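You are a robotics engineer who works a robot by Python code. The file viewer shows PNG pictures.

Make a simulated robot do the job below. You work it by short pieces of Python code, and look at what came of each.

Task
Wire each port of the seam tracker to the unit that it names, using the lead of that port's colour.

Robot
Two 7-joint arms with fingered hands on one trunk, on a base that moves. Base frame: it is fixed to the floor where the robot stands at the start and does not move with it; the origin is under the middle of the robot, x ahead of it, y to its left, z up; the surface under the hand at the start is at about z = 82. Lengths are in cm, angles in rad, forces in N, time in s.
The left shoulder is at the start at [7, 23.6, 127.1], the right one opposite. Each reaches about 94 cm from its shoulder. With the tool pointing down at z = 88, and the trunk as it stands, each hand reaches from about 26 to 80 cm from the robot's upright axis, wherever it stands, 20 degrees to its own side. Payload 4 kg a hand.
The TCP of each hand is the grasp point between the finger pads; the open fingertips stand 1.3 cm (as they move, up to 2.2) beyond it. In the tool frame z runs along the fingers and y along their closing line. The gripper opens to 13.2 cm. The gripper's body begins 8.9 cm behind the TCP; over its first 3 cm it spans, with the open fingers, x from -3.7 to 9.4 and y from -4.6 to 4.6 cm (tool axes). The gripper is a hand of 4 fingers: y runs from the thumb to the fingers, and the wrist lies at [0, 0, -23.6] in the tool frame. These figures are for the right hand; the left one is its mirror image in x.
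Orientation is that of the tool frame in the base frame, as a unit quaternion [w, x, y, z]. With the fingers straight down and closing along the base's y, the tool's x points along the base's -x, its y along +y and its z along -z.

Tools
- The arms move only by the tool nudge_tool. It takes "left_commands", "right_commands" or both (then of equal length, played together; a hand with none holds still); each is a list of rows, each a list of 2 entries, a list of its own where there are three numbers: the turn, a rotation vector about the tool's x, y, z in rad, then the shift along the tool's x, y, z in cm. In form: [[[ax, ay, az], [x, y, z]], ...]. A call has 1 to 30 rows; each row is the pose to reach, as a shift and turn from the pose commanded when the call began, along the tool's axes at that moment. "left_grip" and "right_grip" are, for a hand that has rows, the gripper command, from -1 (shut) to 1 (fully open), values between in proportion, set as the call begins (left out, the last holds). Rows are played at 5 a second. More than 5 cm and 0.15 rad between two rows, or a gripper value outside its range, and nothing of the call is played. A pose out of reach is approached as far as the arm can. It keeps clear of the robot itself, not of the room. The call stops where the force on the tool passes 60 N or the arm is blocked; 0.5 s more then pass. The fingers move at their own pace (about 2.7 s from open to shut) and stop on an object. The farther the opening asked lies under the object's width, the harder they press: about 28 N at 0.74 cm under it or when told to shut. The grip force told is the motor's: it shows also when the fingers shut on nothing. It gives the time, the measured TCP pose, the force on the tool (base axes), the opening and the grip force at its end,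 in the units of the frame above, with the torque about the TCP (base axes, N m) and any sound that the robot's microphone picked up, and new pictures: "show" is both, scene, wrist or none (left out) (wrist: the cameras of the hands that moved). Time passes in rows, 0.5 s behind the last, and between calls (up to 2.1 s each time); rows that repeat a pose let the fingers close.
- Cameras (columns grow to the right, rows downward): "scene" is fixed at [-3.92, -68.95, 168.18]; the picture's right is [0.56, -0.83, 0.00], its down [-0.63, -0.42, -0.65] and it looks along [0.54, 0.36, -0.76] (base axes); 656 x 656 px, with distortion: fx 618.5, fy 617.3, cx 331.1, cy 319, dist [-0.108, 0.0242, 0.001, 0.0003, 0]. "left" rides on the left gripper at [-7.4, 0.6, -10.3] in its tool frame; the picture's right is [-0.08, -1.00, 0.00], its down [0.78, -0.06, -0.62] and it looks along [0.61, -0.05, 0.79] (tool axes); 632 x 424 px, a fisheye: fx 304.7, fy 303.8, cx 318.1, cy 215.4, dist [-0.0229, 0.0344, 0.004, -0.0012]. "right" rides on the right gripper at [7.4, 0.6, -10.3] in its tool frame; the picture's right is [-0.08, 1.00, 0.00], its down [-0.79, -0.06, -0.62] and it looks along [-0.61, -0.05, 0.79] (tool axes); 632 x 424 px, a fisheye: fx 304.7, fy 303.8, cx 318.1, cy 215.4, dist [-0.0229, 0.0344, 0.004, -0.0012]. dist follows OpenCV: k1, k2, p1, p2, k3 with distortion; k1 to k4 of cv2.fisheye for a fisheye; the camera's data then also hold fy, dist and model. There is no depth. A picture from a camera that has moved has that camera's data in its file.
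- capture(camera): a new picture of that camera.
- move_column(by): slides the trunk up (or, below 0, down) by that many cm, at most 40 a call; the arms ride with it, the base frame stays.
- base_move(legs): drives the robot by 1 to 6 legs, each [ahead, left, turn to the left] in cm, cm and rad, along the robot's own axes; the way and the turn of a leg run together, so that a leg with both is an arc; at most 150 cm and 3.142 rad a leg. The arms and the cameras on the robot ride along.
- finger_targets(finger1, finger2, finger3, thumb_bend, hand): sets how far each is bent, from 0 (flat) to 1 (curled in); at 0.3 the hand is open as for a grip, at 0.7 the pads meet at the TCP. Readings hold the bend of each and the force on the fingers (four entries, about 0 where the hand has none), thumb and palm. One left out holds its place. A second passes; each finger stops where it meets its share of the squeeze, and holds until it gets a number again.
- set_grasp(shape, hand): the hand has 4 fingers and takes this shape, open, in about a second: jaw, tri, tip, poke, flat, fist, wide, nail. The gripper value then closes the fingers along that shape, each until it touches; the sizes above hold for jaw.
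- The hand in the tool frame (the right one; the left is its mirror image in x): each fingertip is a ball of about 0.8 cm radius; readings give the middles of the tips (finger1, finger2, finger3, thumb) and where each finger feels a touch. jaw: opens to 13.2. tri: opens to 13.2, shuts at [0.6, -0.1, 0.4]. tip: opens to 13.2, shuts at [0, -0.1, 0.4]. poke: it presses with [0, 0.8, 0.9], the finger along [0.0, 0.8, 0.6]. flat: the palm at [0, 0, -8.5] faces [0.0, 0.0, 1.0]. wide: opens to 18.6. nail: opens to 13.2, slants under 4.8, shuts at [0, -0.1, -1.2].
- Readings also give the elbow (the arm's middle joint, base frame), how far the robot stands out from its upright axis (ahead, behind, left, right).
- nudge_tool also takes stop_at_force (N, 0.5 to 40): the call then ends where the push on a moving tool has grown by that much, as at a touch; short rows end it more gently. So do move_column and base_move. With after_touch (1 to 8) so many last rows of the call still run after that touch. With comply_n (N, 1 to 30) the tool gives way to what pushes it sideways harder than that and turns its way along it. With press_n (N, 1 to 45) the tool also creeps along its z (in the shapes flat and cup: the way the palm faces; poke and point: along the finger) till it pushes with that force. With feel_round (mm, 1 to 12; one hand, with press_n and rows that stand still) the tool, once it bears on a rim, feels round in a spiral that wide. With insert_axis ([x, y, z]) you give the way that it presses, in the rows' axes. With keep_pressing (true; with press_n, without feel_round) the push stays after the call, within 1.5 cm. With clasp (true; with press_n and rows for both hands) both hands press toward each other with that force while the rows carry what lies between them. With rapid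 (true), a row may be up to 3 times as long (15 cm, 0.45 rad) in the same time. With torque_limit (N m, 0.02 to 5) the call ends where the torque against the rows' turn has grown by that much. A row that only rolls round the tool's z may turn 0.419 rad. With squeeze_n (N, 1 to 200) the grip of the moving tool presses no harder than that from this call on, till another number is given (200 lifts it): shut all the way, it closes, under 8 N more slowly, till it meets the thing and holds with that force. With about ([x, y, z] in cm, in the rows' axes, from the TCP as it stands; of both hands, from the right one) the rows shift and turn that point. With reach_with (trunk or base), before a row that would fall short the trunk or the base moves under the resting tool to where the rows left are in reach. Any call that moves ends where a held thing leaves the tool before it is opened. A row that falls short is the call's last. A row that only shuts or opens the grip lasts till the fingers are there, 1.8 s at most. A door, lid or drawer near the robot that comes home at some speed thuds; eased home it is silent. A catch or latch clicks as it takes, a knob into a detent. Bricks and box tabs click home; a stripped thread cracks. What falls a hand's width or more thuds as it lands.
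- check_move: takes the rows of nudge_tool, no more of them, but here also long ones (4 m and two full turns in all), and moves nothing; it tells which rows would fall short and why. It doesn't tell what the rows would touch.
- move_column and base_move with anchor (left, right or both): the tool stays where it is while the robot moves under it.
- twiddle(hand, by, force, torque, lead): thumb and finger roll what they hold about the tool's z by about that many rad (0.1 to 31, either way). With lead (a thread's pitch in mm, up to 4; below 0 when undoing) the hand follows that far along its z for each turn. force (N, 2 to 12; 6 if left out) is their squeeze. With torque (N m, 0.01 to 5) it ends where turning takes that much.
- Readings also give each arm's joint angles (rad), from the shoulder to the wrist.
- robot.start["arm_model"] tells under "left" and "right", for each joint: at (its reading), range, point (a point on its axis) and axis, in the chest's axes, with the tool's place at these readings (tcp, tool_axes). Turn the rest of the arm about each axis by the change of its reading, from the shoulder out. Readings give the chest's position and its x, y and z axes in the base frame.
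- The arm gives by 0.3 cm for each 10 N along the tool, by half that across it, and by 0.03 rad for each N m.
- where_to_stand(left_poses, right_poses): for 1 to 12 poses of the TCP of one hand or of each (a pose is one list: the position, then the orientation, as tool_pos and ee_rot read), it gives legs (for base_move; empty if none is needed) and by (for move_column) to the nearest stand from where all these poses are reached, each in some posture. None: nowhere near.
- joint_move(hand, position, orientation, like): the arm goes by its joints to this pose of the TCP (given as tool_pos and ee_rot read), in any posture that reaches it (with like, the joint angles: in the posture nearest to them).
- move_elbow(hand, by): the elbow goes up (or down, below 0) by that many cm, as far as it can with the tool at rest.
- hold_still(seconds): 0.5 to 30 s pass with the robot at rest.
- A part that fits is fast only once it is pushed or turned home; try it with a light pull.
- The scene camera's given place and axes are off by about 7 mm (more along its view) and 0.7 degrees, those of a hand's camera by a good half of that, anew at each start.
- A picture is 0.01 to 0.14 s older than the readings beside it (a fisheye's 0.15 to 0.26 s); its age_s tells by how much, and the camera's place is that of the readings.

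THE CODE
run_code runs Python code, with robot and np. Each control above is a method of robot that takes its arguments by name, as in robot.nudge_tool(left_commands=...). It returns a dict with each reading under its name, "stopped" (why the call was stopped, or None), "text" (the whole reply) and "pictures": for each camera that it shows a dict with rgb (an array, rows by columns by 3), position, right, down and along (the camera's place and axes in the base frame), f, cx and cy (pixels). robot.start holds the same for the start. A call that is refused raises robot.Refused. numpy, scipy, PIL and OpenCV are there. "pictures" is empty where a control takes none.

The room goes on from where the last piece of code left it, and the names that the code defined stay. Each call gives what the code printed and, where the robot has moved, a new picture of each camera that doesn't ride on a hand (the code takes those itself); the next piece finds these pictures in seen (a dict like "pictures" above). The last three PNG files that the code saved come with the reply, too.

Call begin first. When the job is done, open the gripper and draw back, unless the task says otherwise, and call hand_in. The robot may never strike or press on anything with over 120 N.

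Request:
begin()

```text
The code runs in /workdir/runs/start0.
clock: 0.0
left_tool_pos: [48.4, -3.64, 116.03]
left_ee_rot: [-0.001, 0.0, 1.0, 0.001]
left_force: [0.3, 0.2, -0.3]
left_wrist_torque: [0.01, 0.0, 0.01]
left_opening: 13.16
left_grip_force: 0.1
left_shape: jaw
left_bend: [0.3, 0.3, 0.3, 0.3]
left_finger forces: [0.0, 0.1, 0.1, 0.0, 0.0, 0.1]
left_fingertips: [[-2.27, 7.42, 0.57], [0.08, 7.42, 0.52], [2.29, 7.4, 0.6], [-0.05, -7.56, 0.4]]
left_joint angles: [2.253, 0.068, -1.834, 1.567, -1.365, 0.681, -1.663]
left_elbow: [34.65, 22.83, 148.48]
right_tool_pos: [39.3, -48.84, 120.55]
right_ee_rot: [0.001, 0.0, 1.0, 0.001]
right_force: [0.3, -0.6, -0.6]
right_wrist_torque: [0.0, -0.01, 0.03]
right_opening: 13.2
right_grip_force: 0.1
right_shape: jaw
right_bend: [0.3, 0.3, 0.3, 0.3]
right_finger forces: [0.1, 0.0, 0.0, 0.0, 0.0, 0.1]
right_fingertips: [[2.27, 7.36, 0.48], [0.05, 7.37, 0.46], [-2.23, 7.36, 0.47], [-0.08, -7.49, 0.43]]
right_joint angles: [0.051, 2.402, -0.01, 1.881, -1.304, 0.796, 0.396]
right_elbow: [8.98, -47.29, 152.98]
trunk travel left (down, up): [-75.0, 19.0]
robot x, y, heading: [-0.22, 0.05, -0.003]
stands out: [58.4, 28.8, 30.1, 57.5]
chest position: [0.36, -0.24, 127.05]
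chest axes: [[1.0, 0.0, -0.0028], [0.0, 1.0, 0.0017], [0.0028, -0.0017, 1.0]]
at 0 s; pictures: scene
```

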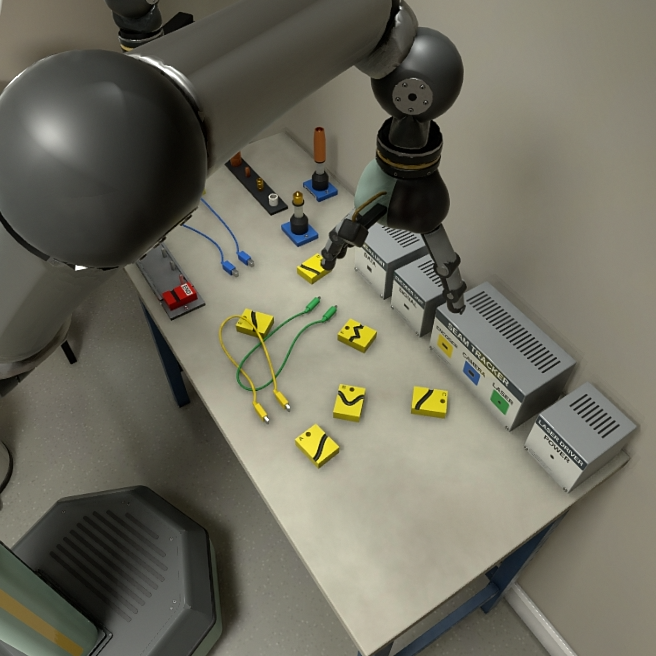

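```python
from PIL import Image
import cv2, json
def save(p,name,scale=1):
    im=Image.fromarray(p['rgb'])
    if scale!=1: im=im.resize((int(im.width*scale),int(im.height*scale)),Image.LANCZOS)
    im.save(name)
print(robot.start.keys())
r=robot.capture(camera='left'); print(r['text']); pl=r['pictures']['left']; save(pl,'l.png',2)
r=robot.capture(camera='right'); pr=r['pictures']['right']; save(pr,'r.png',2)
r=robot.capture(camera='scene'); ps=r['pictures']['scene']; save(ps,'s.png',2)
print({k:v for k,v in pl.items() if k!='rgb'})
print({k:v for k,v in ps.items() if k!='rgb'})
print(robot.start['arm_model'])
```

```text
dict_keys(['stopped', 'text', 'clock', 'left_tool_pos', 'left_ee_rot', 'left_force', 'left_wrist_torque', 'left_opening', 'left_grip_force', 'left_shape', 'left_bend', 'left_finger forces', 'left_fingertips', 'left_joint angles', 'left_elbow', 'right_tool_pos', 'right_ee_rot', 'right_force', 'right_wrist_torque', 'right_opening', 'right_grip_force', 'right_shape', 'right_bend', 'right_finger forces', 'right_fingertips', 'right_joint angles', 'right_elbow', 'trunk travel left (down, up)', 'robot x, y, heading', 'stands out', 'chest position', 'chest axes', 'pictures', 'arm_model'])
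taken
{'position': array([ 55.79,  -3.1 , 126.43]), 'right': array([ 0.0783, -0.9969, -0.0024]), 'down': array([-0.7837, -0.0631,  0.6179]), 'along': array([-0.6161, -0.0465, -0.7862]), 'f': 304.7, 'cx': 318.1, 'cy': 215.4, 'fy': 303.8, 'dist': array([-0.0229,  0.0344,  0.004 , -0.0012]), 'model': 'fisheye', 'age_s': 0.206}
{'position': array([ -3.92, -68.95, 168.18]), 'right': array([ 0.5556, -0.8315,  0.    ]), 'down': array([-0.6342, -0.4237, -0.6467]), 'along': array([ 0.5377,  0.3593, -0.7627]), 'f': 618.5, 'cx': 331.1, 'cy': 319.0, 'fy': 617.3, 'dist': array([-0.108 ,  0.0242,  0.001 ,  0.0003,  0.    ]), 'model': 'radial', 'age_s': 0.047}
{'left': {'at': [2.25374, 0.06842, -1.83452, 1.56661, -1.36502, 0.68068, -1.66347], 'range': [[-1.15192, 2.96706], [-0.40143, 2.56563], [-2.56563, 2.56563], [0.03491, 2.51327], [-1.46608, 1.46608], [-2.00713, 2.00713], [-3.00197, 3.00197]], 'point': [[6.64, 16.44, 0.02], [6.64, 23.77, 0.01], [14.69, 24.49, 6.59], [34.14, 23.16, 21.45], [42.71, -3.6, 19.07], [47.65, -3.15, 12.99], [47.67, -3.17, 7.49]], 'axis': [[0.0, -1.0, 0.0017], [-0.6332, 0.0013, 0.774], [-0.7722, -0.0694, -0.6316], [0.5975, 0.2588, -0.7589], [-0.7713, -0.0735, -0.6323], [-0.0927, 0.9957, -0.0026], [-0.0041, 0.0023, 1.0]], 'slides': [False, False, False, False, False, False, False], 'tcp': [47.75, -3.21, -10.64], 'tool_axes': [[-1.0, -0.0001, -0.0041], [-0.0001, 1.0, -0.0023], [0.0041, -0.0023, -1.0]]}, 'right': {'at': [0.05114, 2.40192, -0.01012, 1.88094, -1.30341, 0.79657, 0.39689], 'range': [[-1.15192, 2.96706], [-0.40143, 2.56563], [-2.56563, 2.56563], [0.03491, 2.51327], [-1.46608, 1.46608], [-2.00713, 2.00713], [-3.00197, 3.00197]], 'point': [[6.64, -16.01, 0.07], [6.64, -23.33, 0.09], [6.23, -30.34, 7.79], [8.39, -46.73, 25.9], [36.22, -43.19, 23.09], [38.42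, -48.38, 17.63], [38.44, -48.39, 12.13]], 'axis': [[0.0, -1.0, 0.0017], [-0.9985, -0.0001, -0.0539], [-0.0399, -0.6728, 0.7387], [-0.0262, 0.7398, 0.6723], [0.2669, -0.643, 0.7179], [0.9222, 0.3867, 0.0035], [0.0048, -0.0025, -1.0]], 'slides': [False, False, False, False, False, False, False], 'tcp': [38.53, -48.44, -6.01], 'tool_axes': [[-1.0, -0.0002, -0.0048], [-0.0001, 1.0, -0.0025], [0.0048, -0.0025, -1.0]]}}
at 0 s; pictures: l.png, r.png, s.png
```

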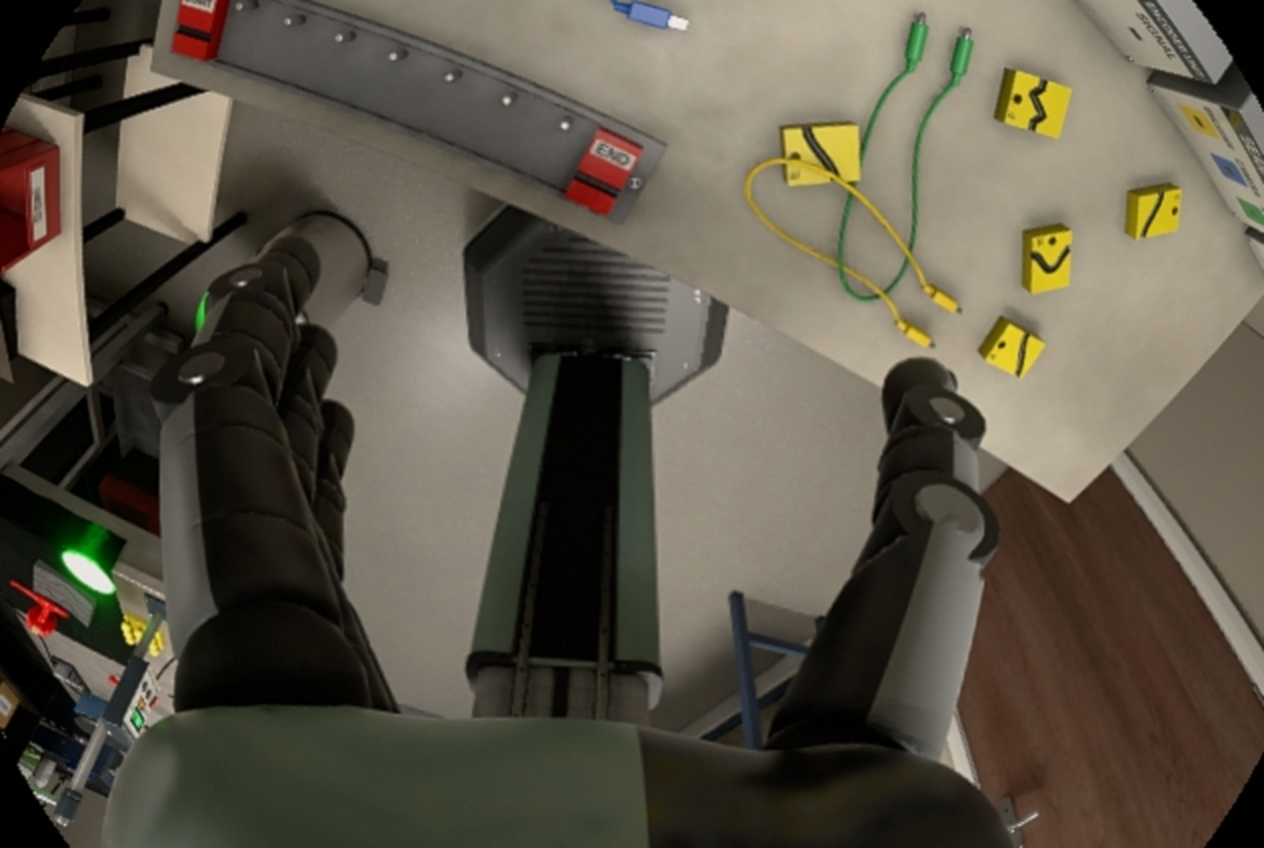

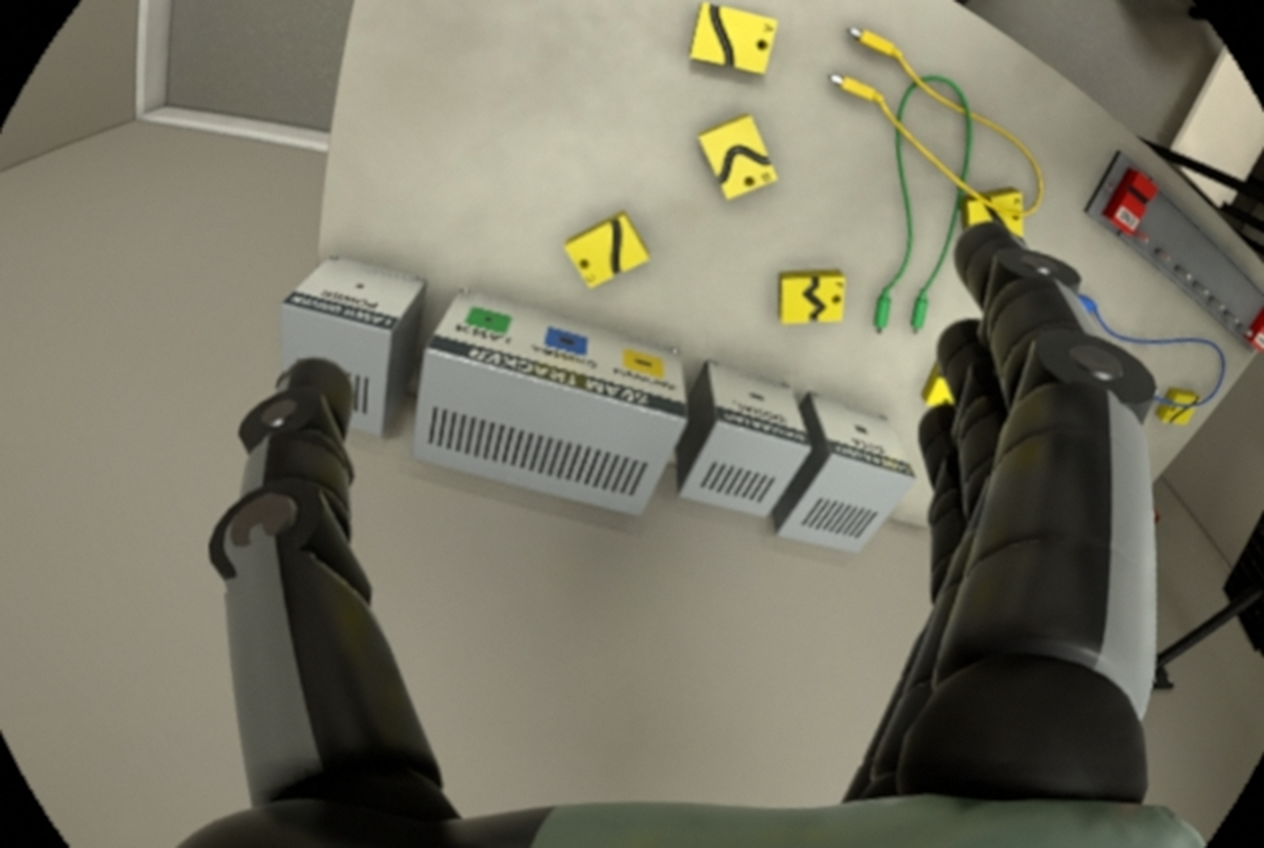

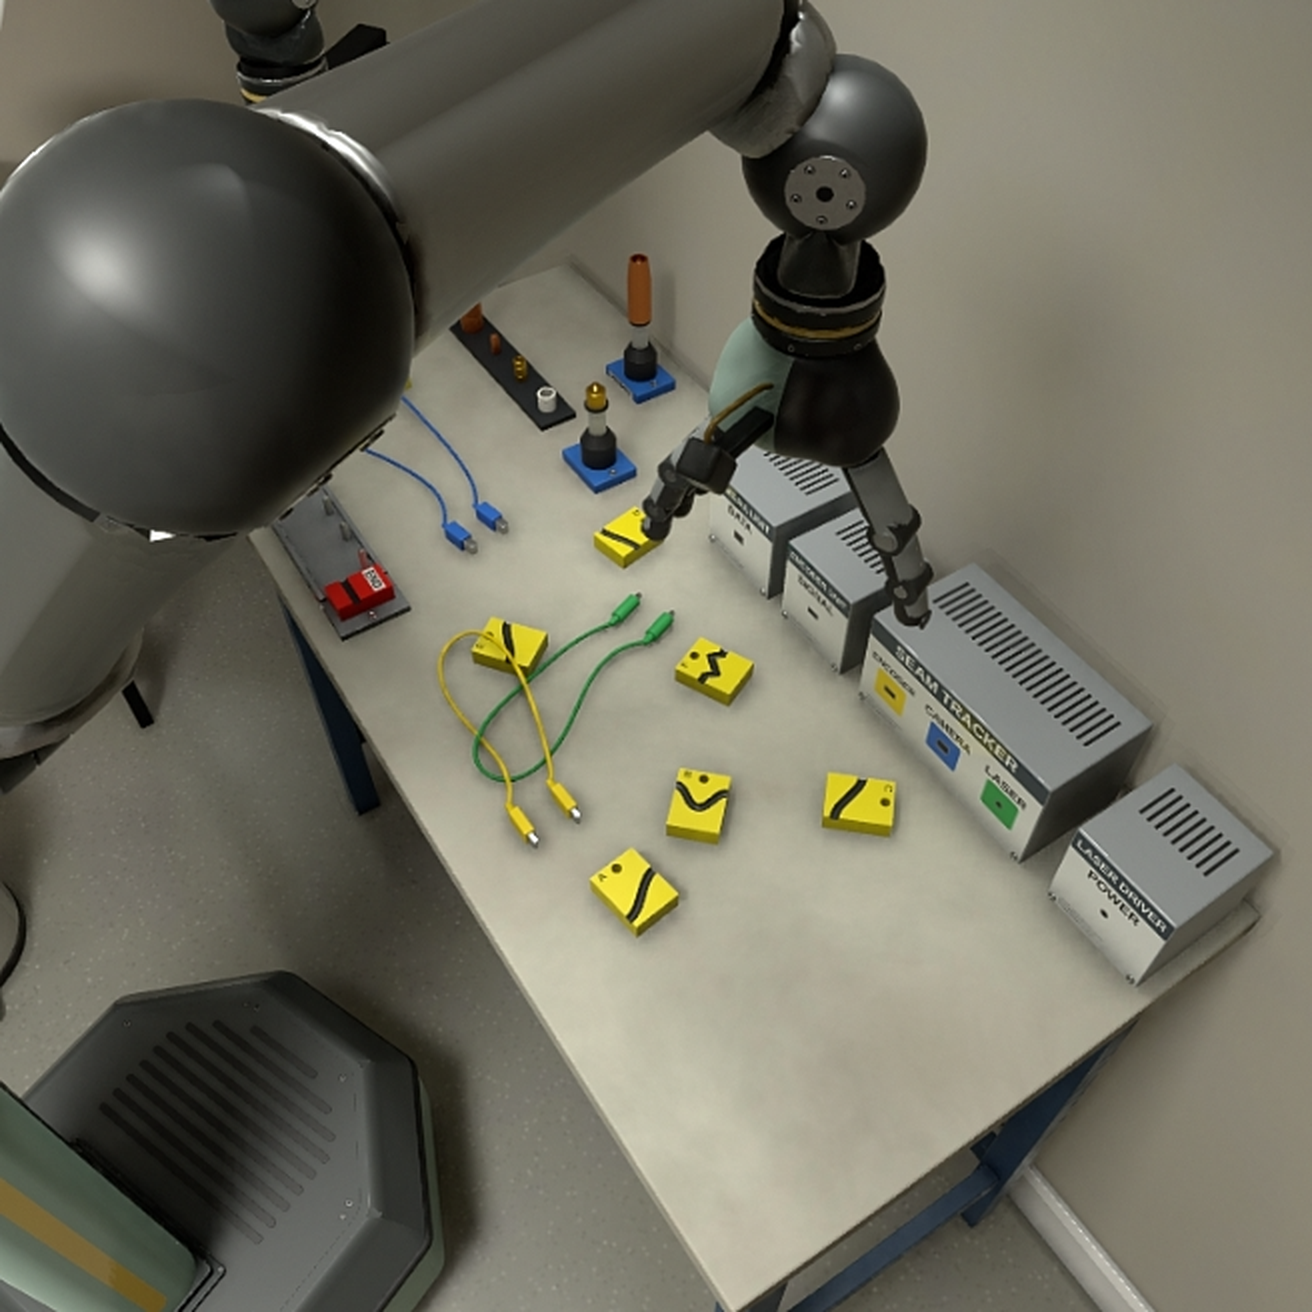

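```python
from scipy.spatial.transform import Rotation as Rot
np.set_printoptions(precision=2,suppress=True,linewidth=160)
def Kof(p): return np.array([[p['f'],0,p['cx']],[0,p['fy'],p['cy']],[0,0,1.]])
def Rc(p):
    M=np.array([p['right'],p['down'],p['along']],float).T
    U,_,Vt=np.linalg.svd(M); return U@Vt
def ray(p,u,v):
    pt=np.array([[[u,v]]],float)
    if p['model']=='fisheye':
        x=(u-p['cx'])/p['f']; y=(v-p['cy'])/p['fy']; td=np.hypot(x,y); k=p['dist']; t=td
        for _ in range(30):
            f=t*(1+k[0]*t**2+k[1]*t**4+k[2]*t**6+k[3]*t**8)-td
            df=1+3*k[0]*t**2+5*k[1]*t**4+7*k[2]*t**6+9*k[3]*t**8
            t-=f/df
        d=np.array([np.sin(t)*x/max(td,1e-9),np.sin(t)*y/max(td,1e-9),np.cos(t)])
    else:
        n=cv2.undistortPoints(pt,Kof(p),np.array(p['dist'],float))[0,0]
        d=np.array([n[0],n[1],1.])
    d=Rc(p)@d
    return np.array(p['position'],float),d/np.linalg.norm(d)
def onz(p,u,v,z):
    o,d=ray(p,u,v); return o+d*(z-o[2])/d[2]
def onplane(p,u,v,p0,n):
    o,d=ray(p,u,v); return o+d*np.dot(np.array(p0)-o,n)/np.dot(d,n)
def proj(p,P):
    P=np.atleast_2d(np.array(P,float)); c=(P-p['position'])@Rc(p)
    if p['model']=='fisheye':
        r=np.hypot(c[:,0],c[:,1]); t=np.arctan2(r,c[:,2]); k=p['dist']
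        td=t*(1+k[0]*t**2+k[1]*t**4+k[2]*t**6+k[3]*t**8)
        s=td/np.maximum(r,1e-9)
        out=np.stack([p['f']*c[:,0]*s+p['cx'],p['fy']*c[:,1]*s+p['cy']],1)
    else:
        out=cv2.projectPoints(c,np.zeros(3),np.zeros(3),Kof(p),np.array(p['dist'],float))[0][:,0]
    return out[0] if len(out)==1 else out
def tri(obs):
    A=np.zeros((3,3)); b=np.zeros(3); rs=[]
    for p,u,v in obs:
        o,d=ray(p,u,v); M=np.eye(3)-np.outer(d,d); A+=M; b+=M@o; rs.append((o,d))
    X=np.linalg.solve(A,b)
    return X,[round(float(np.linalg.norm(np.cross(X-o,d))),2) for o,d in rs]
def S(u,v,s=2): return ((u+.5)/s-.5,(v+.5)/s-.5)
for n,(u,v) in dict(cornerNR=(735,1311),cornerFR=(1258,912),cornerFL=(568,262),near2=(255,540),trkL=(862,703),trkR=(1020,862),lasL=(1050,900),lasR=(1137,985),sigL=(783,612),sigR=(840,675),datL=(712,540),datR=(772,598),y1=(563,798),y2=(522,826),g1=(626,607),g2=(659,626),b1=(459,535),b2=(490,516)).items():
    print(n,onz(ps,*S(u,v),82))
print(tri([(ps,*S(891,692)),(pr,*S(643,363))]))
print(tri([(ps,*S(942,745)),(pr,*S(566,341))]))
print(tri([(ps,*S(999,804)),(pr,*S(488,320))]))
print(tri([(ps,*S(1104,913)),(pr,*S(360,286))]))
print(tri([(ps,*S(812,613)),(pr,*S(757,397))]))
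print(tri([(ps,*S(739,537)),(pr,*S(861,429))]))
print(tri([(ps,*S(563,798)),(pr,*S(860,89)),(pl,*S(942,299))]))
print(tri([(ps,*S(626,607)),(pr,*S(921,308)),(pl,*S(917,42))]))
```

```text
cornerNR [ 12.53 -63.5   82.  ]
cornerFR [ 59.39 -83.1   82.  ]
cornerFL [101.72  15.9   82.  ]
near2 [45.04 12.48 82.  ]
trkL [ 60.37 -47.01  82.  ]
trkR [ 53.2  -65.17  82.  ]
lasL [ 51.32 -68.56  82.  ]
lasR [ 48.21 -77.01  82.  ]
sigL [ 65.76 -35.87  82.  ]
sigR [ 62.07 -43.89  82.  ]
datL [ 70.07 -25.32  82.  ]
datR [ 66.71 -34.12  82.  ]
y1 [ 37.9  -31.11  82.  ]
y2 [ 33.87 -29.96  82.  ]
g1 [ 58.15 -23.36  82.  ]
g2 [ 57.91 -27.23  82.  ]
b1 [56.83 -4.16 82.  ]
b2 [60.63 -5.02 82.  ]
(array([ 58.73, -49.83,  87.31]), [0.04, 0.04])
(array([ 55.63, -55.86,  88.08]), [0.02, 0.02])
(array([ 53.12, -61.98,  87.93]), [0.01, 0.01])
(array([ 48.61, -72.34,  87.98]), [0.05, 0.05])
(array([ 63.31, -39.86,  86.69]), [0.02, 0.02])
(array([ 70.05, -28.21,  84.02]), [0.11, 0.11])
(array([ 37.44, -31.03,  82.08]), [0.41, 0.66, 0.29])
(array([ 57.95, -23.05,  81.76]), [0.39, 0.67, 0.3])
at 0 s; pictures: none, as the robot has not moved
```

```python
ST={'r':robot.start}
def upd(r): ST['r']=r; return r
def q2R(q): return Rot.from_quat([q[1],q[2],q[3],q[0]]).as_matrix()
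def R2q(R):
    q=Rot.from_matrix(R).as_quat(); return [float(q[3]),float(q[0]),float(q[1]),float(q[2])]
def pose(h):
    r=ST['r']; return np.array(r[h+'_tool_pos'],float),q2R(r[h+'_ee_rot'])
YAW=np.radians(-23)
E1=np.array([np.cos(YAW),np.sin(YAW),0]); E2=np.array([-np.sin(YAW),np.cos(YAW),0]); EZ=np.array([0,0,1.])
def W(d,l,z): return d*E1+l*E2+z*EZ
def T(P): P=np.array(P); return np.array([P@E1,P@E2,P[2]])
def Rt(yaw,tilt,roll=0,hand='right'):
    # yaw (deg) relative to table depth direction; tilt (deg) fingers forward; roll about heading
    a=YAW+np.radians(yaw); t=np.radians(tilt)
    h=np.array([np.cos(a),np.sin(a),0]); y=np.array([-np.sin(a),np.cos(a),0]); z=np.sin(t)*h-np.cos(t)*EZ
    if hand=='left': y=-y
    R=np.array([np.cross(y,z),y,z]).T
    return Rot.from_rotvec(h*np.radians(roll)).as_matrix()@R
def rows_to(h,wps,step=3.0,astep=0.1):
    p0,R0=pose(h); rows=[]; pa,Ra=p0,R0
    for pb,Rb in wps:
        pb=pa if pb is None else np.array(pb,float); Rb=Ra if Rb is None else Rb
        rv=Rot.from_matrix(Ra.T@Rb).as_rotvec()
        n=max(1,int(np.ceil(max(np.linalg.norm(pb-pa)/step,np.linalg.norm(rv)/astep))))
        for i in range(1,n+1):
            s=i/n; p=pa+(pb-pa)*s; R=Ra@Rot.from_rotvec(rv*s).as_matrix()
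            rows.append([Rot.from_matrix(R0.T@R).as_rotvec().tolist(),(R0.T@(p-p0)).tolist()])
        pa,Ra=pb,Rb
    return rows
def chk(h,wps):
    rows=rows_to(h,wps,step=400,astep=3)
    return robot.check_move(**{h+'_commands':rows})['text']
def brief(h,r=None):
    r=r or ST['r']
    print(h,'T',T(r[h+'_tool_pos']),'F',T(r[h+'_force']),'open',r[h+'_opening'],'grip',r[h+'_grip_force'],'stop',r['stopped'],'q',np.array(r[h+'_joint angles']),'t',r['clock'], [ (k,v) for k,v in r.items() if 'sound' in k or 'heard' in k])
def go(h,wps,step=3.0,astep=0.1,grip=None,quiet=False,**kw):
    if isinstance(wps,tuple): wps=[wps]
    wps=list(wps)
    while True:
        rows=rows_to(h,wps,step,astep)
        a={h+'_commands':rows[:30]}
        if grip is not None: a[h+'_grip']=grip
        if len(rows)>30:
            # split: recompute remaining waypoints
            p0,R0=pose(h)
            rest=[(p0+R0@np.array(x[1]),R0@Rot.from_rotvec(x[0]).as_matrix()) for x in rows[30:]]
        r=upd(robot.nudge_tool(**a,**kw))
        if r['stopped'] or len(rows)<=30: break
        wps=rest; step*=1.3; astep=min(astep*1.3,0.149); step=min(step,4.9)
    if not quiet: brief(h)
    return r
def cap(c): return robot.capture(camera=c)['pictures'][c]
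def crop(p,box,scale,name):
    im=Image.fromarray(p['rgb']).crop(box); im=im.resize((int(im.width*scale),int(im.height*scale)),Image.BICUBIC); im.save(name)
print(T(pose('right')[0]),T(pose('left')[0]))
print(chk('right',[(W(60,-30,100),Rt(0,25))]))
for l in (-48,-30,-12,2):
    print(l,chk('right',[(W(71,l,87.5),Rt(0,25))]))
```

```text
[ 55.26 -29.6  120.55] [ 45.97  15.56 116.03]
every row is in reach
right fingertips at the last pose, as now bent (base frame): [[44.4, -43.5, 98.7], [46.3, -44.3, 99.7], [48.3, -45.1, 100.7], [40.5, -58.0, 99.8]]
-48 every row is in reach
right fingertips at the last pose, as now bent (base frame): [[47.5, -64.3, 86.3], [49.4, -65.2, 87.2], [51.3, -66.0, 88.2], [43.5, -78.9, 87.4]]
-30 every row is in reach
right fingertips at the last pose, as now bent (base frame): [[54.5, -47.8, 86.2], [56.4, -48.6, 87.2], [58.4, -49.4, 88.2], [50.6, -62.3, 87.3]]
-12 every row is in reach
right fingertips at the last pose, as now bent (base frame): [[61.5, -31.2, 86.2], [63.5, -32.0, 87.2], [65.4, -32.8, 88.1], [57.6, -45.7, 87.3]]
2 right hand would fall short: row 1 (row 1: joint 1, 2 at its end (1 is at the shoulder); short by 6.0 cm and 0.07 rad; another posture of the arm reaches the last pose; with reach_with the robot looks for a place from which the rows are in reach)
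right fingertips at the last pose, as now bent (base frame): [[67.0, -18.3, 86.1], [68.9, -19.1, 87.1], [70.9, -19.9, 88.1], [63.1, -32.8, 87.2]]
at 0 s; pictures: scene
```

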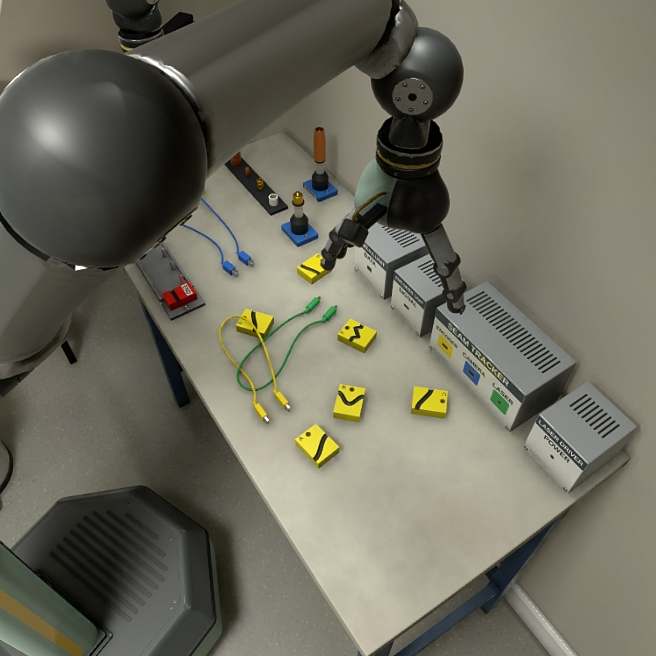

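```python
r=go('right',(W(62,-30,96),Rt(0,25)))
print(r['text'])
p1=cap('right'); save(p1,'r.png',2)
```

```text
right T [ 61.87 -30.35  96.26] F [-0.34  0.29 -0.1 ] open 13.2 grip 0.1 stop None q [ 0.09  1.87 -0.4   2.13 -0.89 -0.25  0.89] t 2.9 []
clock: 2.9
left_tool_pos: [48.4, -3.67, 116.0]
left_ee_rot: [-0.002, 0.0, 1.0, 0.001]
left_force: [0.4, -0.3, -0.6]
left_wrist_torque: [0.01, 0.0, 0.02]
left_opening: 13.16
left_grip_force: 0.1
left_shape: jaw
left_bend: [0.3, 0.3, 0.3, 0.3]
left_finger forces: [0.1, 0.1, 0.0, 0.0, 0.0, 0.0]
left_fingertips: [[-2.27, 7.42, 0.57], [0.08, 7.42, 0.52], [2.29, 7.4, 0.6], [-0.05, -7.56, 0.4]]
left_joint angles: [2.253, 0.068, -1.836, 1.566, -1.365, 0.681, -1.665]
left_elbow: [34.65, 22.83, 148.48]
right_tool_pos: [45.09, -52.11, 96.26]
right_ee_rot: [0.21, 0.196, 0.957, -0.041]
right_force: [-0.2, 0.4, -0.1]
right_wrist_torque: [-0.02, 0.02, 0.0]
right_opening: 13.2
right_grip_force: 0.1
right_shape: jaw
right_bend: [0.3, 0.3, 0.3, 0.3]
right_finger forces: [0.0, 0.0, 0.1, 0.1, 0.0, 0.1]
right_fingertips: [[2.27, 7.36, 0.48], [0.05, 7.37, 0.46], [-2.23, 7.36, 0.47], [-0.08, -7.49, 0.43]]
right_joint angles: [0.093, 1.869, -0.403, 2.133, -0.887, -0.251, 0.888]
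right_elbow: [9.23, -57.16, 136.63]
right joints allow a turn about the tool's z of: [2.094, -4.189]
trunk travel left (down, up): [-75.0, 19.0]
robot x, y, heading: [-0.22, 0.05, -0.003]
stands out: [58.5, 28.8, 30.0, 65.1]
chest position: [0.34, -0.29, 126.98]
chest axes: [[1.0, 0.0, -0.0029], [0.0, 1.0, 0.0022], [0.0029, -0.0022, 1.0]]
at 3 s; pictures: scene, r.png
```

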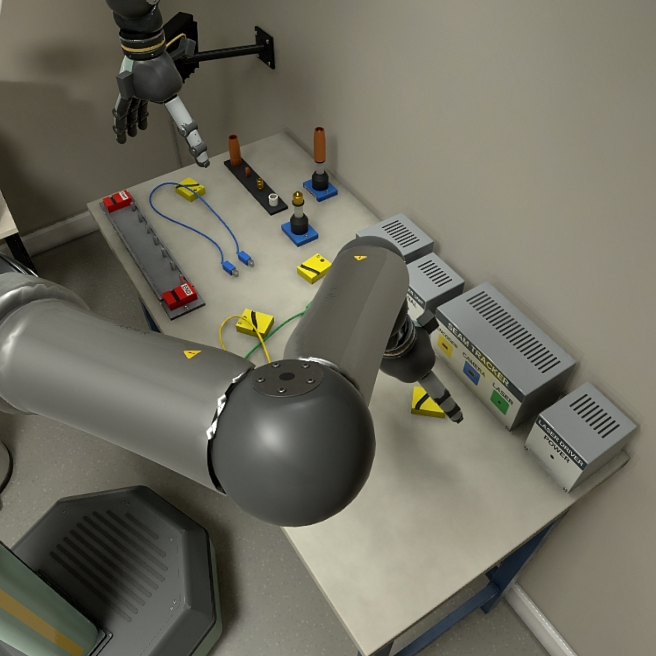

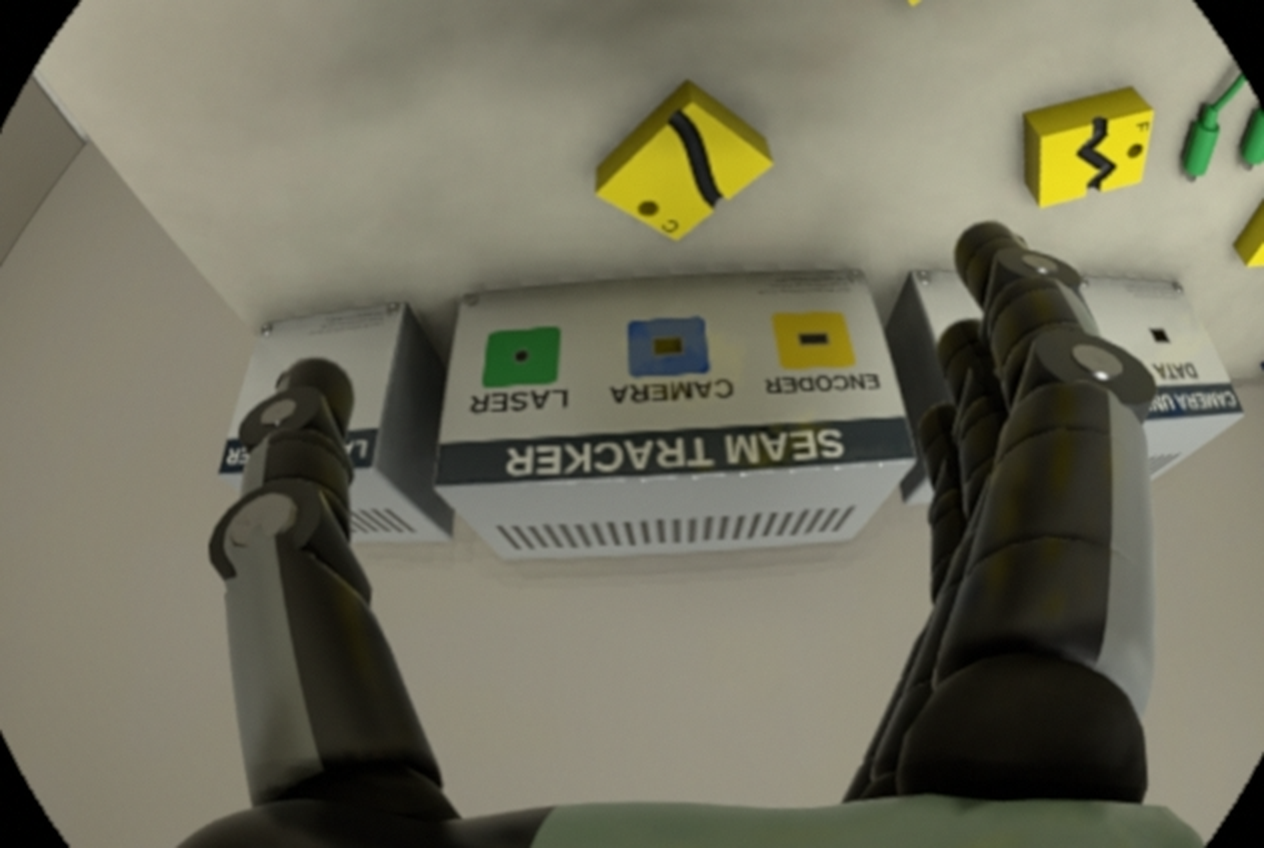

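```python
def ortho(p,c,ax,ay,hw,hh,ppc=40,grid=1.0,lab=None):
    # view of plane through c; ax = picture right, ay = picture up
    xs=(np.arange(int(2*hw*ppc))+.5)/ppc-hw; ys=hh-(np.arange(int(2*hh*ppc))+.5)/ppc
    X,Y=np.meshgrid(xs,ys); P=c+X[...,None]*ax+Y[...,None]*ay
    uv=proj(p,P.reshape(-1,3)).reshape(X.shape+(2,)).astype(np.float32)
    im=cv2.remap(p['rgb'],uv[...,0],uv[...,1],cv2.INTER_CUBIC)
    if grid:
        cx=c@ax; cy=c@ay
        for g in np.arange(np.ceil((cx-hw)/grid)*grid,cx+hw,grid):
            u=int(round((g-cx+hw)*ppc)); cv2.line(im,(u,0),(u,8),(255,0,0),1); cv2.line(im,(u,im.shape[0]-8),(u,im.shape[0]),(255,0,0),1)
            cv2.putText(im,'%g'%round(g*(lab or 1),2),(u-12,20),0,0.38,(255,0,0),1,cv2.LINE_AA)
        for g in np.arange(np.ceil((cy-hh)/grid)*grid,cy+hh,grid):
            v=int(round((hh-(g-cy))*ppc)); cv2.line(im,(0,v),(8,v),(255,0,0),1); cv2.line(im,(im.shape[1]-8,v),(im.shape[1],v),(255,0,0),1)
            cv2.putText(im,'%g'%round(g,2),(10,v+4),0,0.38,(255,0,0),1,cv2.LINE_AA)
    return im
def face(p,d,l,z,hw,hh,ppc=40,grid=1): return ortho(p,W(d,l,z),-E2,EZ,hw,hh,ppc,grid,lab=-1)
def top(p,d,l,z,hw,hh,ppc=40,grid=1): return ortho(p,W(d,l,z),-E2,E1,hw,hh,ppc,grid,lab=-1)
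def sv(im,name): Image.fromarray(im).save(name)
def saveR(p,name,scale=2):
    im=Image.fromarray(p['rgb'][::-1,::-1].copy()); im.resize((int(im.width*scale),int(im.height*scale)),Image.LANCZOS).save(name)
def U(u,v,s=2): # pixel from a turned, scaled wrist picture
    return (631-((u+.5)/s-.5),423-((v+.5)/s-.5))
for sh in ('tip','nail','tri'):
    r=upd(robot.set_grasp(shape=sh,hand='right')); print(sh,r['right_fingertips'],r['right_bend'])
    r=go('right',(None,None),grip=-0.6,quiet=True); r=upd(robot.hold_still(seconds=1)); print(sh,r['right_opening'],r['right_fingertips'],r['right_bend'])
    saveR(cap('right'),sh+'.png',1.5)
```

```text
tip [[2.28, 9.86, -0.98], [0.05, 7.37, 0.46], [-2.24, 9.9, -0.95], [-0.03, -7.63, 0.44]] [0.05, 0.3, 0.05, 0.25]
tip 2.6 [[2.37, 9.95, -0.88], [0.04, 2.08, 0.44], [-2.27, 9.91, -0.94], [-0.01, -2.3, 0.35]] [0.04, 0.62, 0.04, 0.62]
nail [[2.25, 10.32, -1.2], [-0.01, 7.28, 0.56], [-2.3, 10.25, -1.27], [0.03, -7.06, 0.48]] [0.01, 0.31, 0.01, 0.33]
nail 2.58 [[2.33, 10.19, -1.22], [-0.01, 2.09, -1.14], [-2.35, 10.19, -1.25], [-0.02, -2.21, -1.17]] [0.02, 0.67, 0.02, 0.51]
tri [[2.3, 7.45, 0.54], [0.04, 7.2, 0.6], [-2.35, 10.19, -1.25], [0.08, -7.3, 0.36]] [0.29, 0.31, 0.02, 0.33]
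tri 2.57 [[2.3, 2.06, 0.39], [0.06, 2.09, 0.46], [-2.33, 10.16, -1.0], [0.0, -2.29, 0.45]] [0.62, 0.62, 0.03, 0.62]
at 17 s; pictures: scene, tip.png, nail.png, tri.png
```

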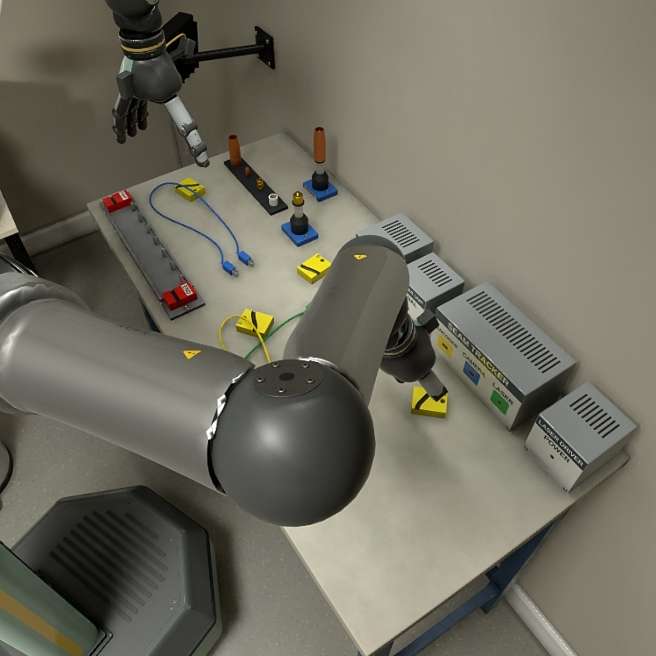

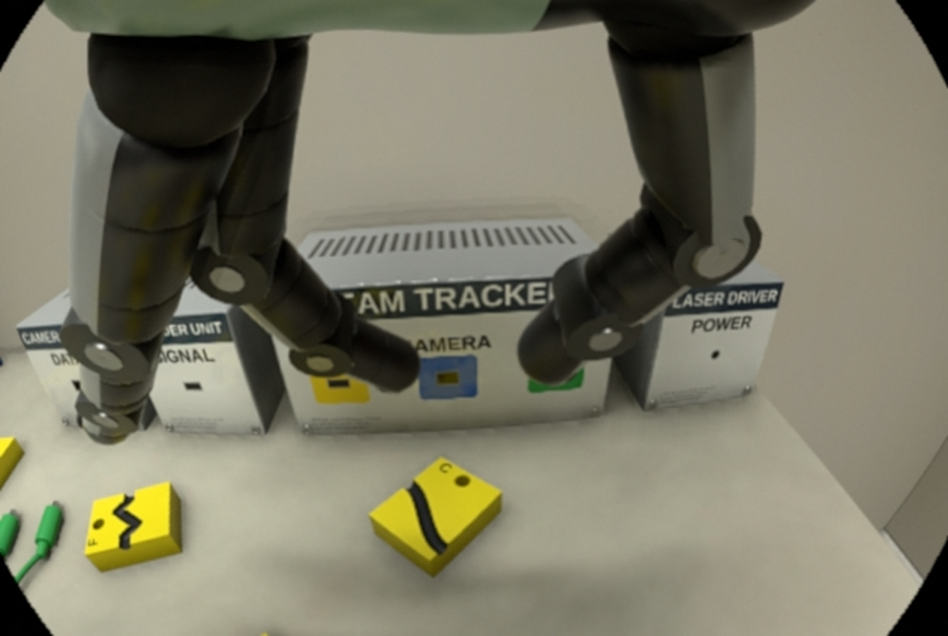

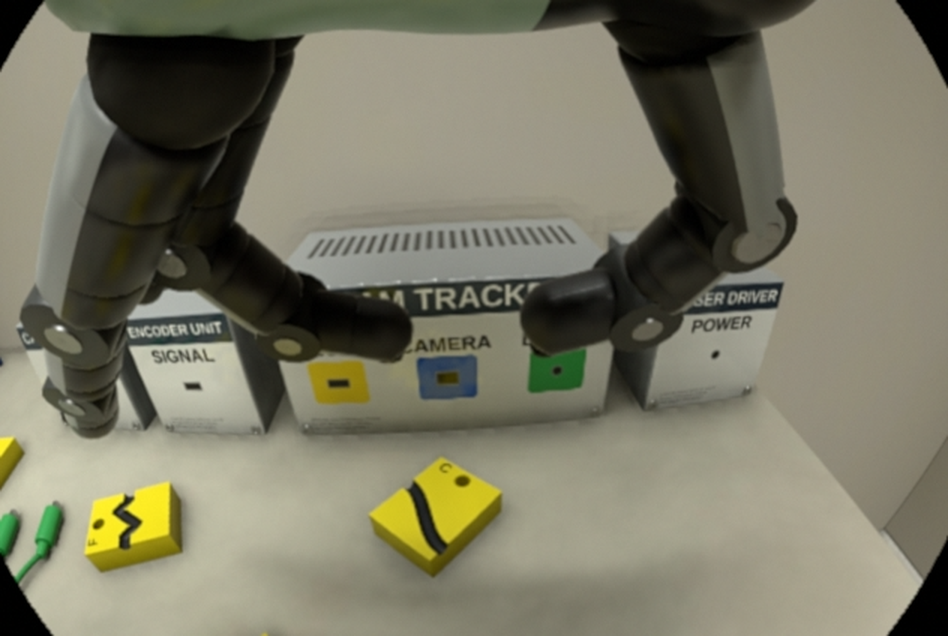

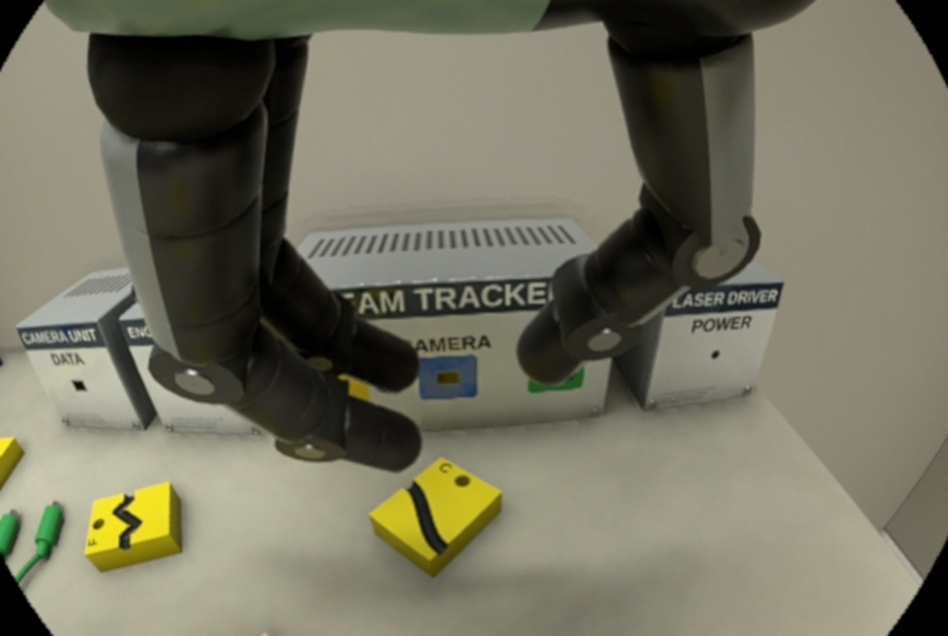

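```python
r=upd(robot.set_grasp(shape='tip',hand='right'))
r=go('right',(None,None),grip=-0.6,quiet=True); r=upd(robot.hold_still(seconds=1))
for b in (0.0,0.8,1.0):
    r=upd(robot.finger_targets(finger1=b,finger3=b,hand='right')); r=upd(robot.hold_still(seconds=2))
    print(b,r['right_opening'],r['right_fingertips'],r['right_bend'],r['right_finger forces'])
saveR(cap('right'),'a.png',1.5)
print(r['text'])
```

```text
0.0 11.48 [[2.32, 10.43, -1.24], [0.02, 2.1, 0.48], [-2.25, 10.3, -1.35], [0.02, -2.33, 0.27]] [0.0, 0.62, 0.0, 0.62] [0.0, 0.1, 0.0, 0.1, 0.1, 0.0]
0.8 1.49 [[2.26, -0.7, -0.78], [0.02, 2.1, 0.48], [-2.31, -0.6, -0.42], [0.02, -2.33, 0.27]] [0.79, 0.62, 0.78, 0.62] [0.0, 0.0, 0.1, 0.1, 0.1, 0.1]
1.0 3.81 [[2.32, -2.22, -4.49], [0.02, 2.1, 0.48], [-2.29, -2.23, -4.36], [0.03, -2.3, 0.34]] [1.0, 0.62, 1.0, 0.37] [0.1, 0.0, 0.1, 0.0, 0.0, 0.0]
clock: 31.4
left_tool_pos: [48.4, -3.64, 116.0]
left_ee_rot: [-0.001, 0.0, 1.0, 0.001]
left_force: [0.1, -0.1, 0.7]
left_mean force: [-0.1, 0.22, -0.03]
left_wrist_torque: [-0.02, -0.02, 0.01]
left_opening: 13.16
left_grip_force: 0.1
left_shape: jaw
left_bend: [0.3, 0.3, 0.3, 0.3]
left_finger forces: [0.2, 0.0, 0.0, 0.0, 0.0, 0.0]
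left_fingertips: [[-2.27, 7.42, 0.57], [0.08, 7.42, 0.52], [2.29, 7.4, 0.6], [-0.05, -7.56, 0.4]]
left_joint angles: [2.253, 0.068, -1.836, 1.566, -1.365, 0.681, -1.665]
left_elbow: [34.65, 22.83, 148.48]
right_tool_pos: [45.24, -51.92, 96.21]
right_ee_rot: [0.21, 0.195, 0.957, -0.043]
right_force: [-0.5, 0.1, 0.1]
right_mean force: [-0.13, 0.03, 0.1]
right_wrist_torque: [-0.01, 0.01, -0.03]
right_opening: 3.81
right_grip_force: 0.1
right_shape: fingers
right_bend: [1.0, 0.62, 1.0, 0.37]
right_finger forces: [0.1, 0.0, 0.1, 0.0, 0.0, 0.0]
right_fingertips: [[2.32, -2.22, -4.49], [0.02, 2.1, 0.48], [-2.29, -2.23, -4.36], [0.03, -2.3, 0.34]]
right_joint angles: [0.089, 1.868, -0.396, 2.131, -0.89, -0.25, 0.888]
right_elbow: [8.99, -57.1, 136.44]
trunk travel left (down, up): [-75.0, 19.0]
robot x, y, heading: [-0.22, 0.05, -0.003]
stands out: [58.5, 28.8, 30.0, 65.1]
chest position: [0.34, -0.27, 126.98]
chest axes: [[1.0, 0.0, -0.0028], [0.0, 1.0, 0.002], [0.0028, -0.002, 1.0]]
at 31 s; pictures: scene, a.png
```

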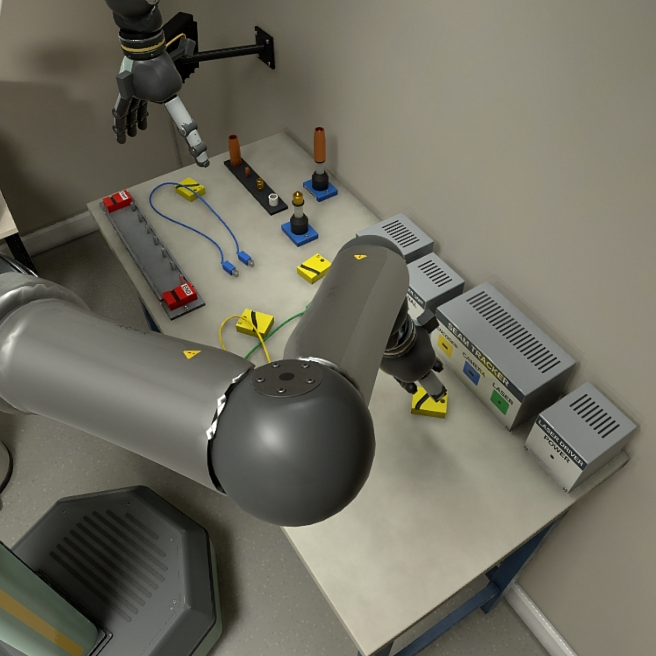

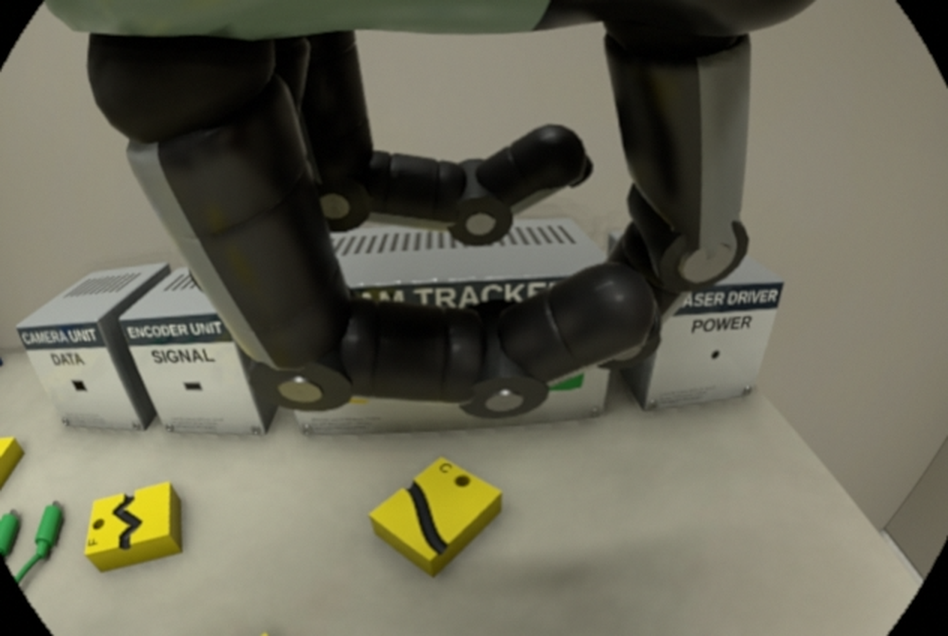

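```python
r=upd(robot.set_grasp(shape='tip',hand='right')); r=upd(robot.hold_still(seconds=1.5)); print(r['right_fingertips'])
PV={}
for n,l in (('laser',-47.6),('g',-36.3),('b',-29.7),('y',-23)):
    go('right',(W(68,l,91),Rt(0,25))); upd(robot.hold_still(seconds=0.8)); PV[n]=cap('right')
im=np.vstack([np.hstack([face(PV['laser'],73,-47.6,87.5,4,4,60),face(PV['g'],73,-36.3,87.5,4,4,60)]),np.hstack([face(PV['b'],73,-29.7,87.5,4,4,60),face(PV['y'],73,-23,87.5,4,4,60)])])
sv(im,'a.png'); saveR(PV['b'],'b.png')
```

```text
[[2.31, 10.28, -1.22], [0.03, 7.49, 0.49], [-2.36, 10.09, -1.01], [0.03, -7.54, 0.42]]
right T [ 67.82 -47.35  91.01] F [-0.85 -0.04 -0.8 ] open 13.22 grip 0.1 stop None q [ 0.12  1.85 -0.73  1.62 -0.55  0.05  0.47] t 35.8 []
right T [ 68.11 -36.38  90.89] F [-0.97  0.24 -0.2 ] open 13.22 grip 0.0 stop None q [ 0.1   1.66 -0.44  1.79 -0.86 -0.23  0.56] t 38.0 []
right T [ 68.01 -29.62  90.91] F [-0.45  0.03  0.2 ] open 13.22 grip 0.0 stop None q [ 0.22  1.39 -0.28  1.84 -1.2  -0.46  0.6 ] t 39.9 []
right T [ 68.03 -23.04  91.14] F [-0.21  0.24 -0.2 ] open 13.22 grip 0.1 stop None q [ 0.53  1.22 -0.49  1.86 -1.38 -0.59  0.73] t 41.8 []
at 43 s; pictures: scene, a.png, b.png
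```

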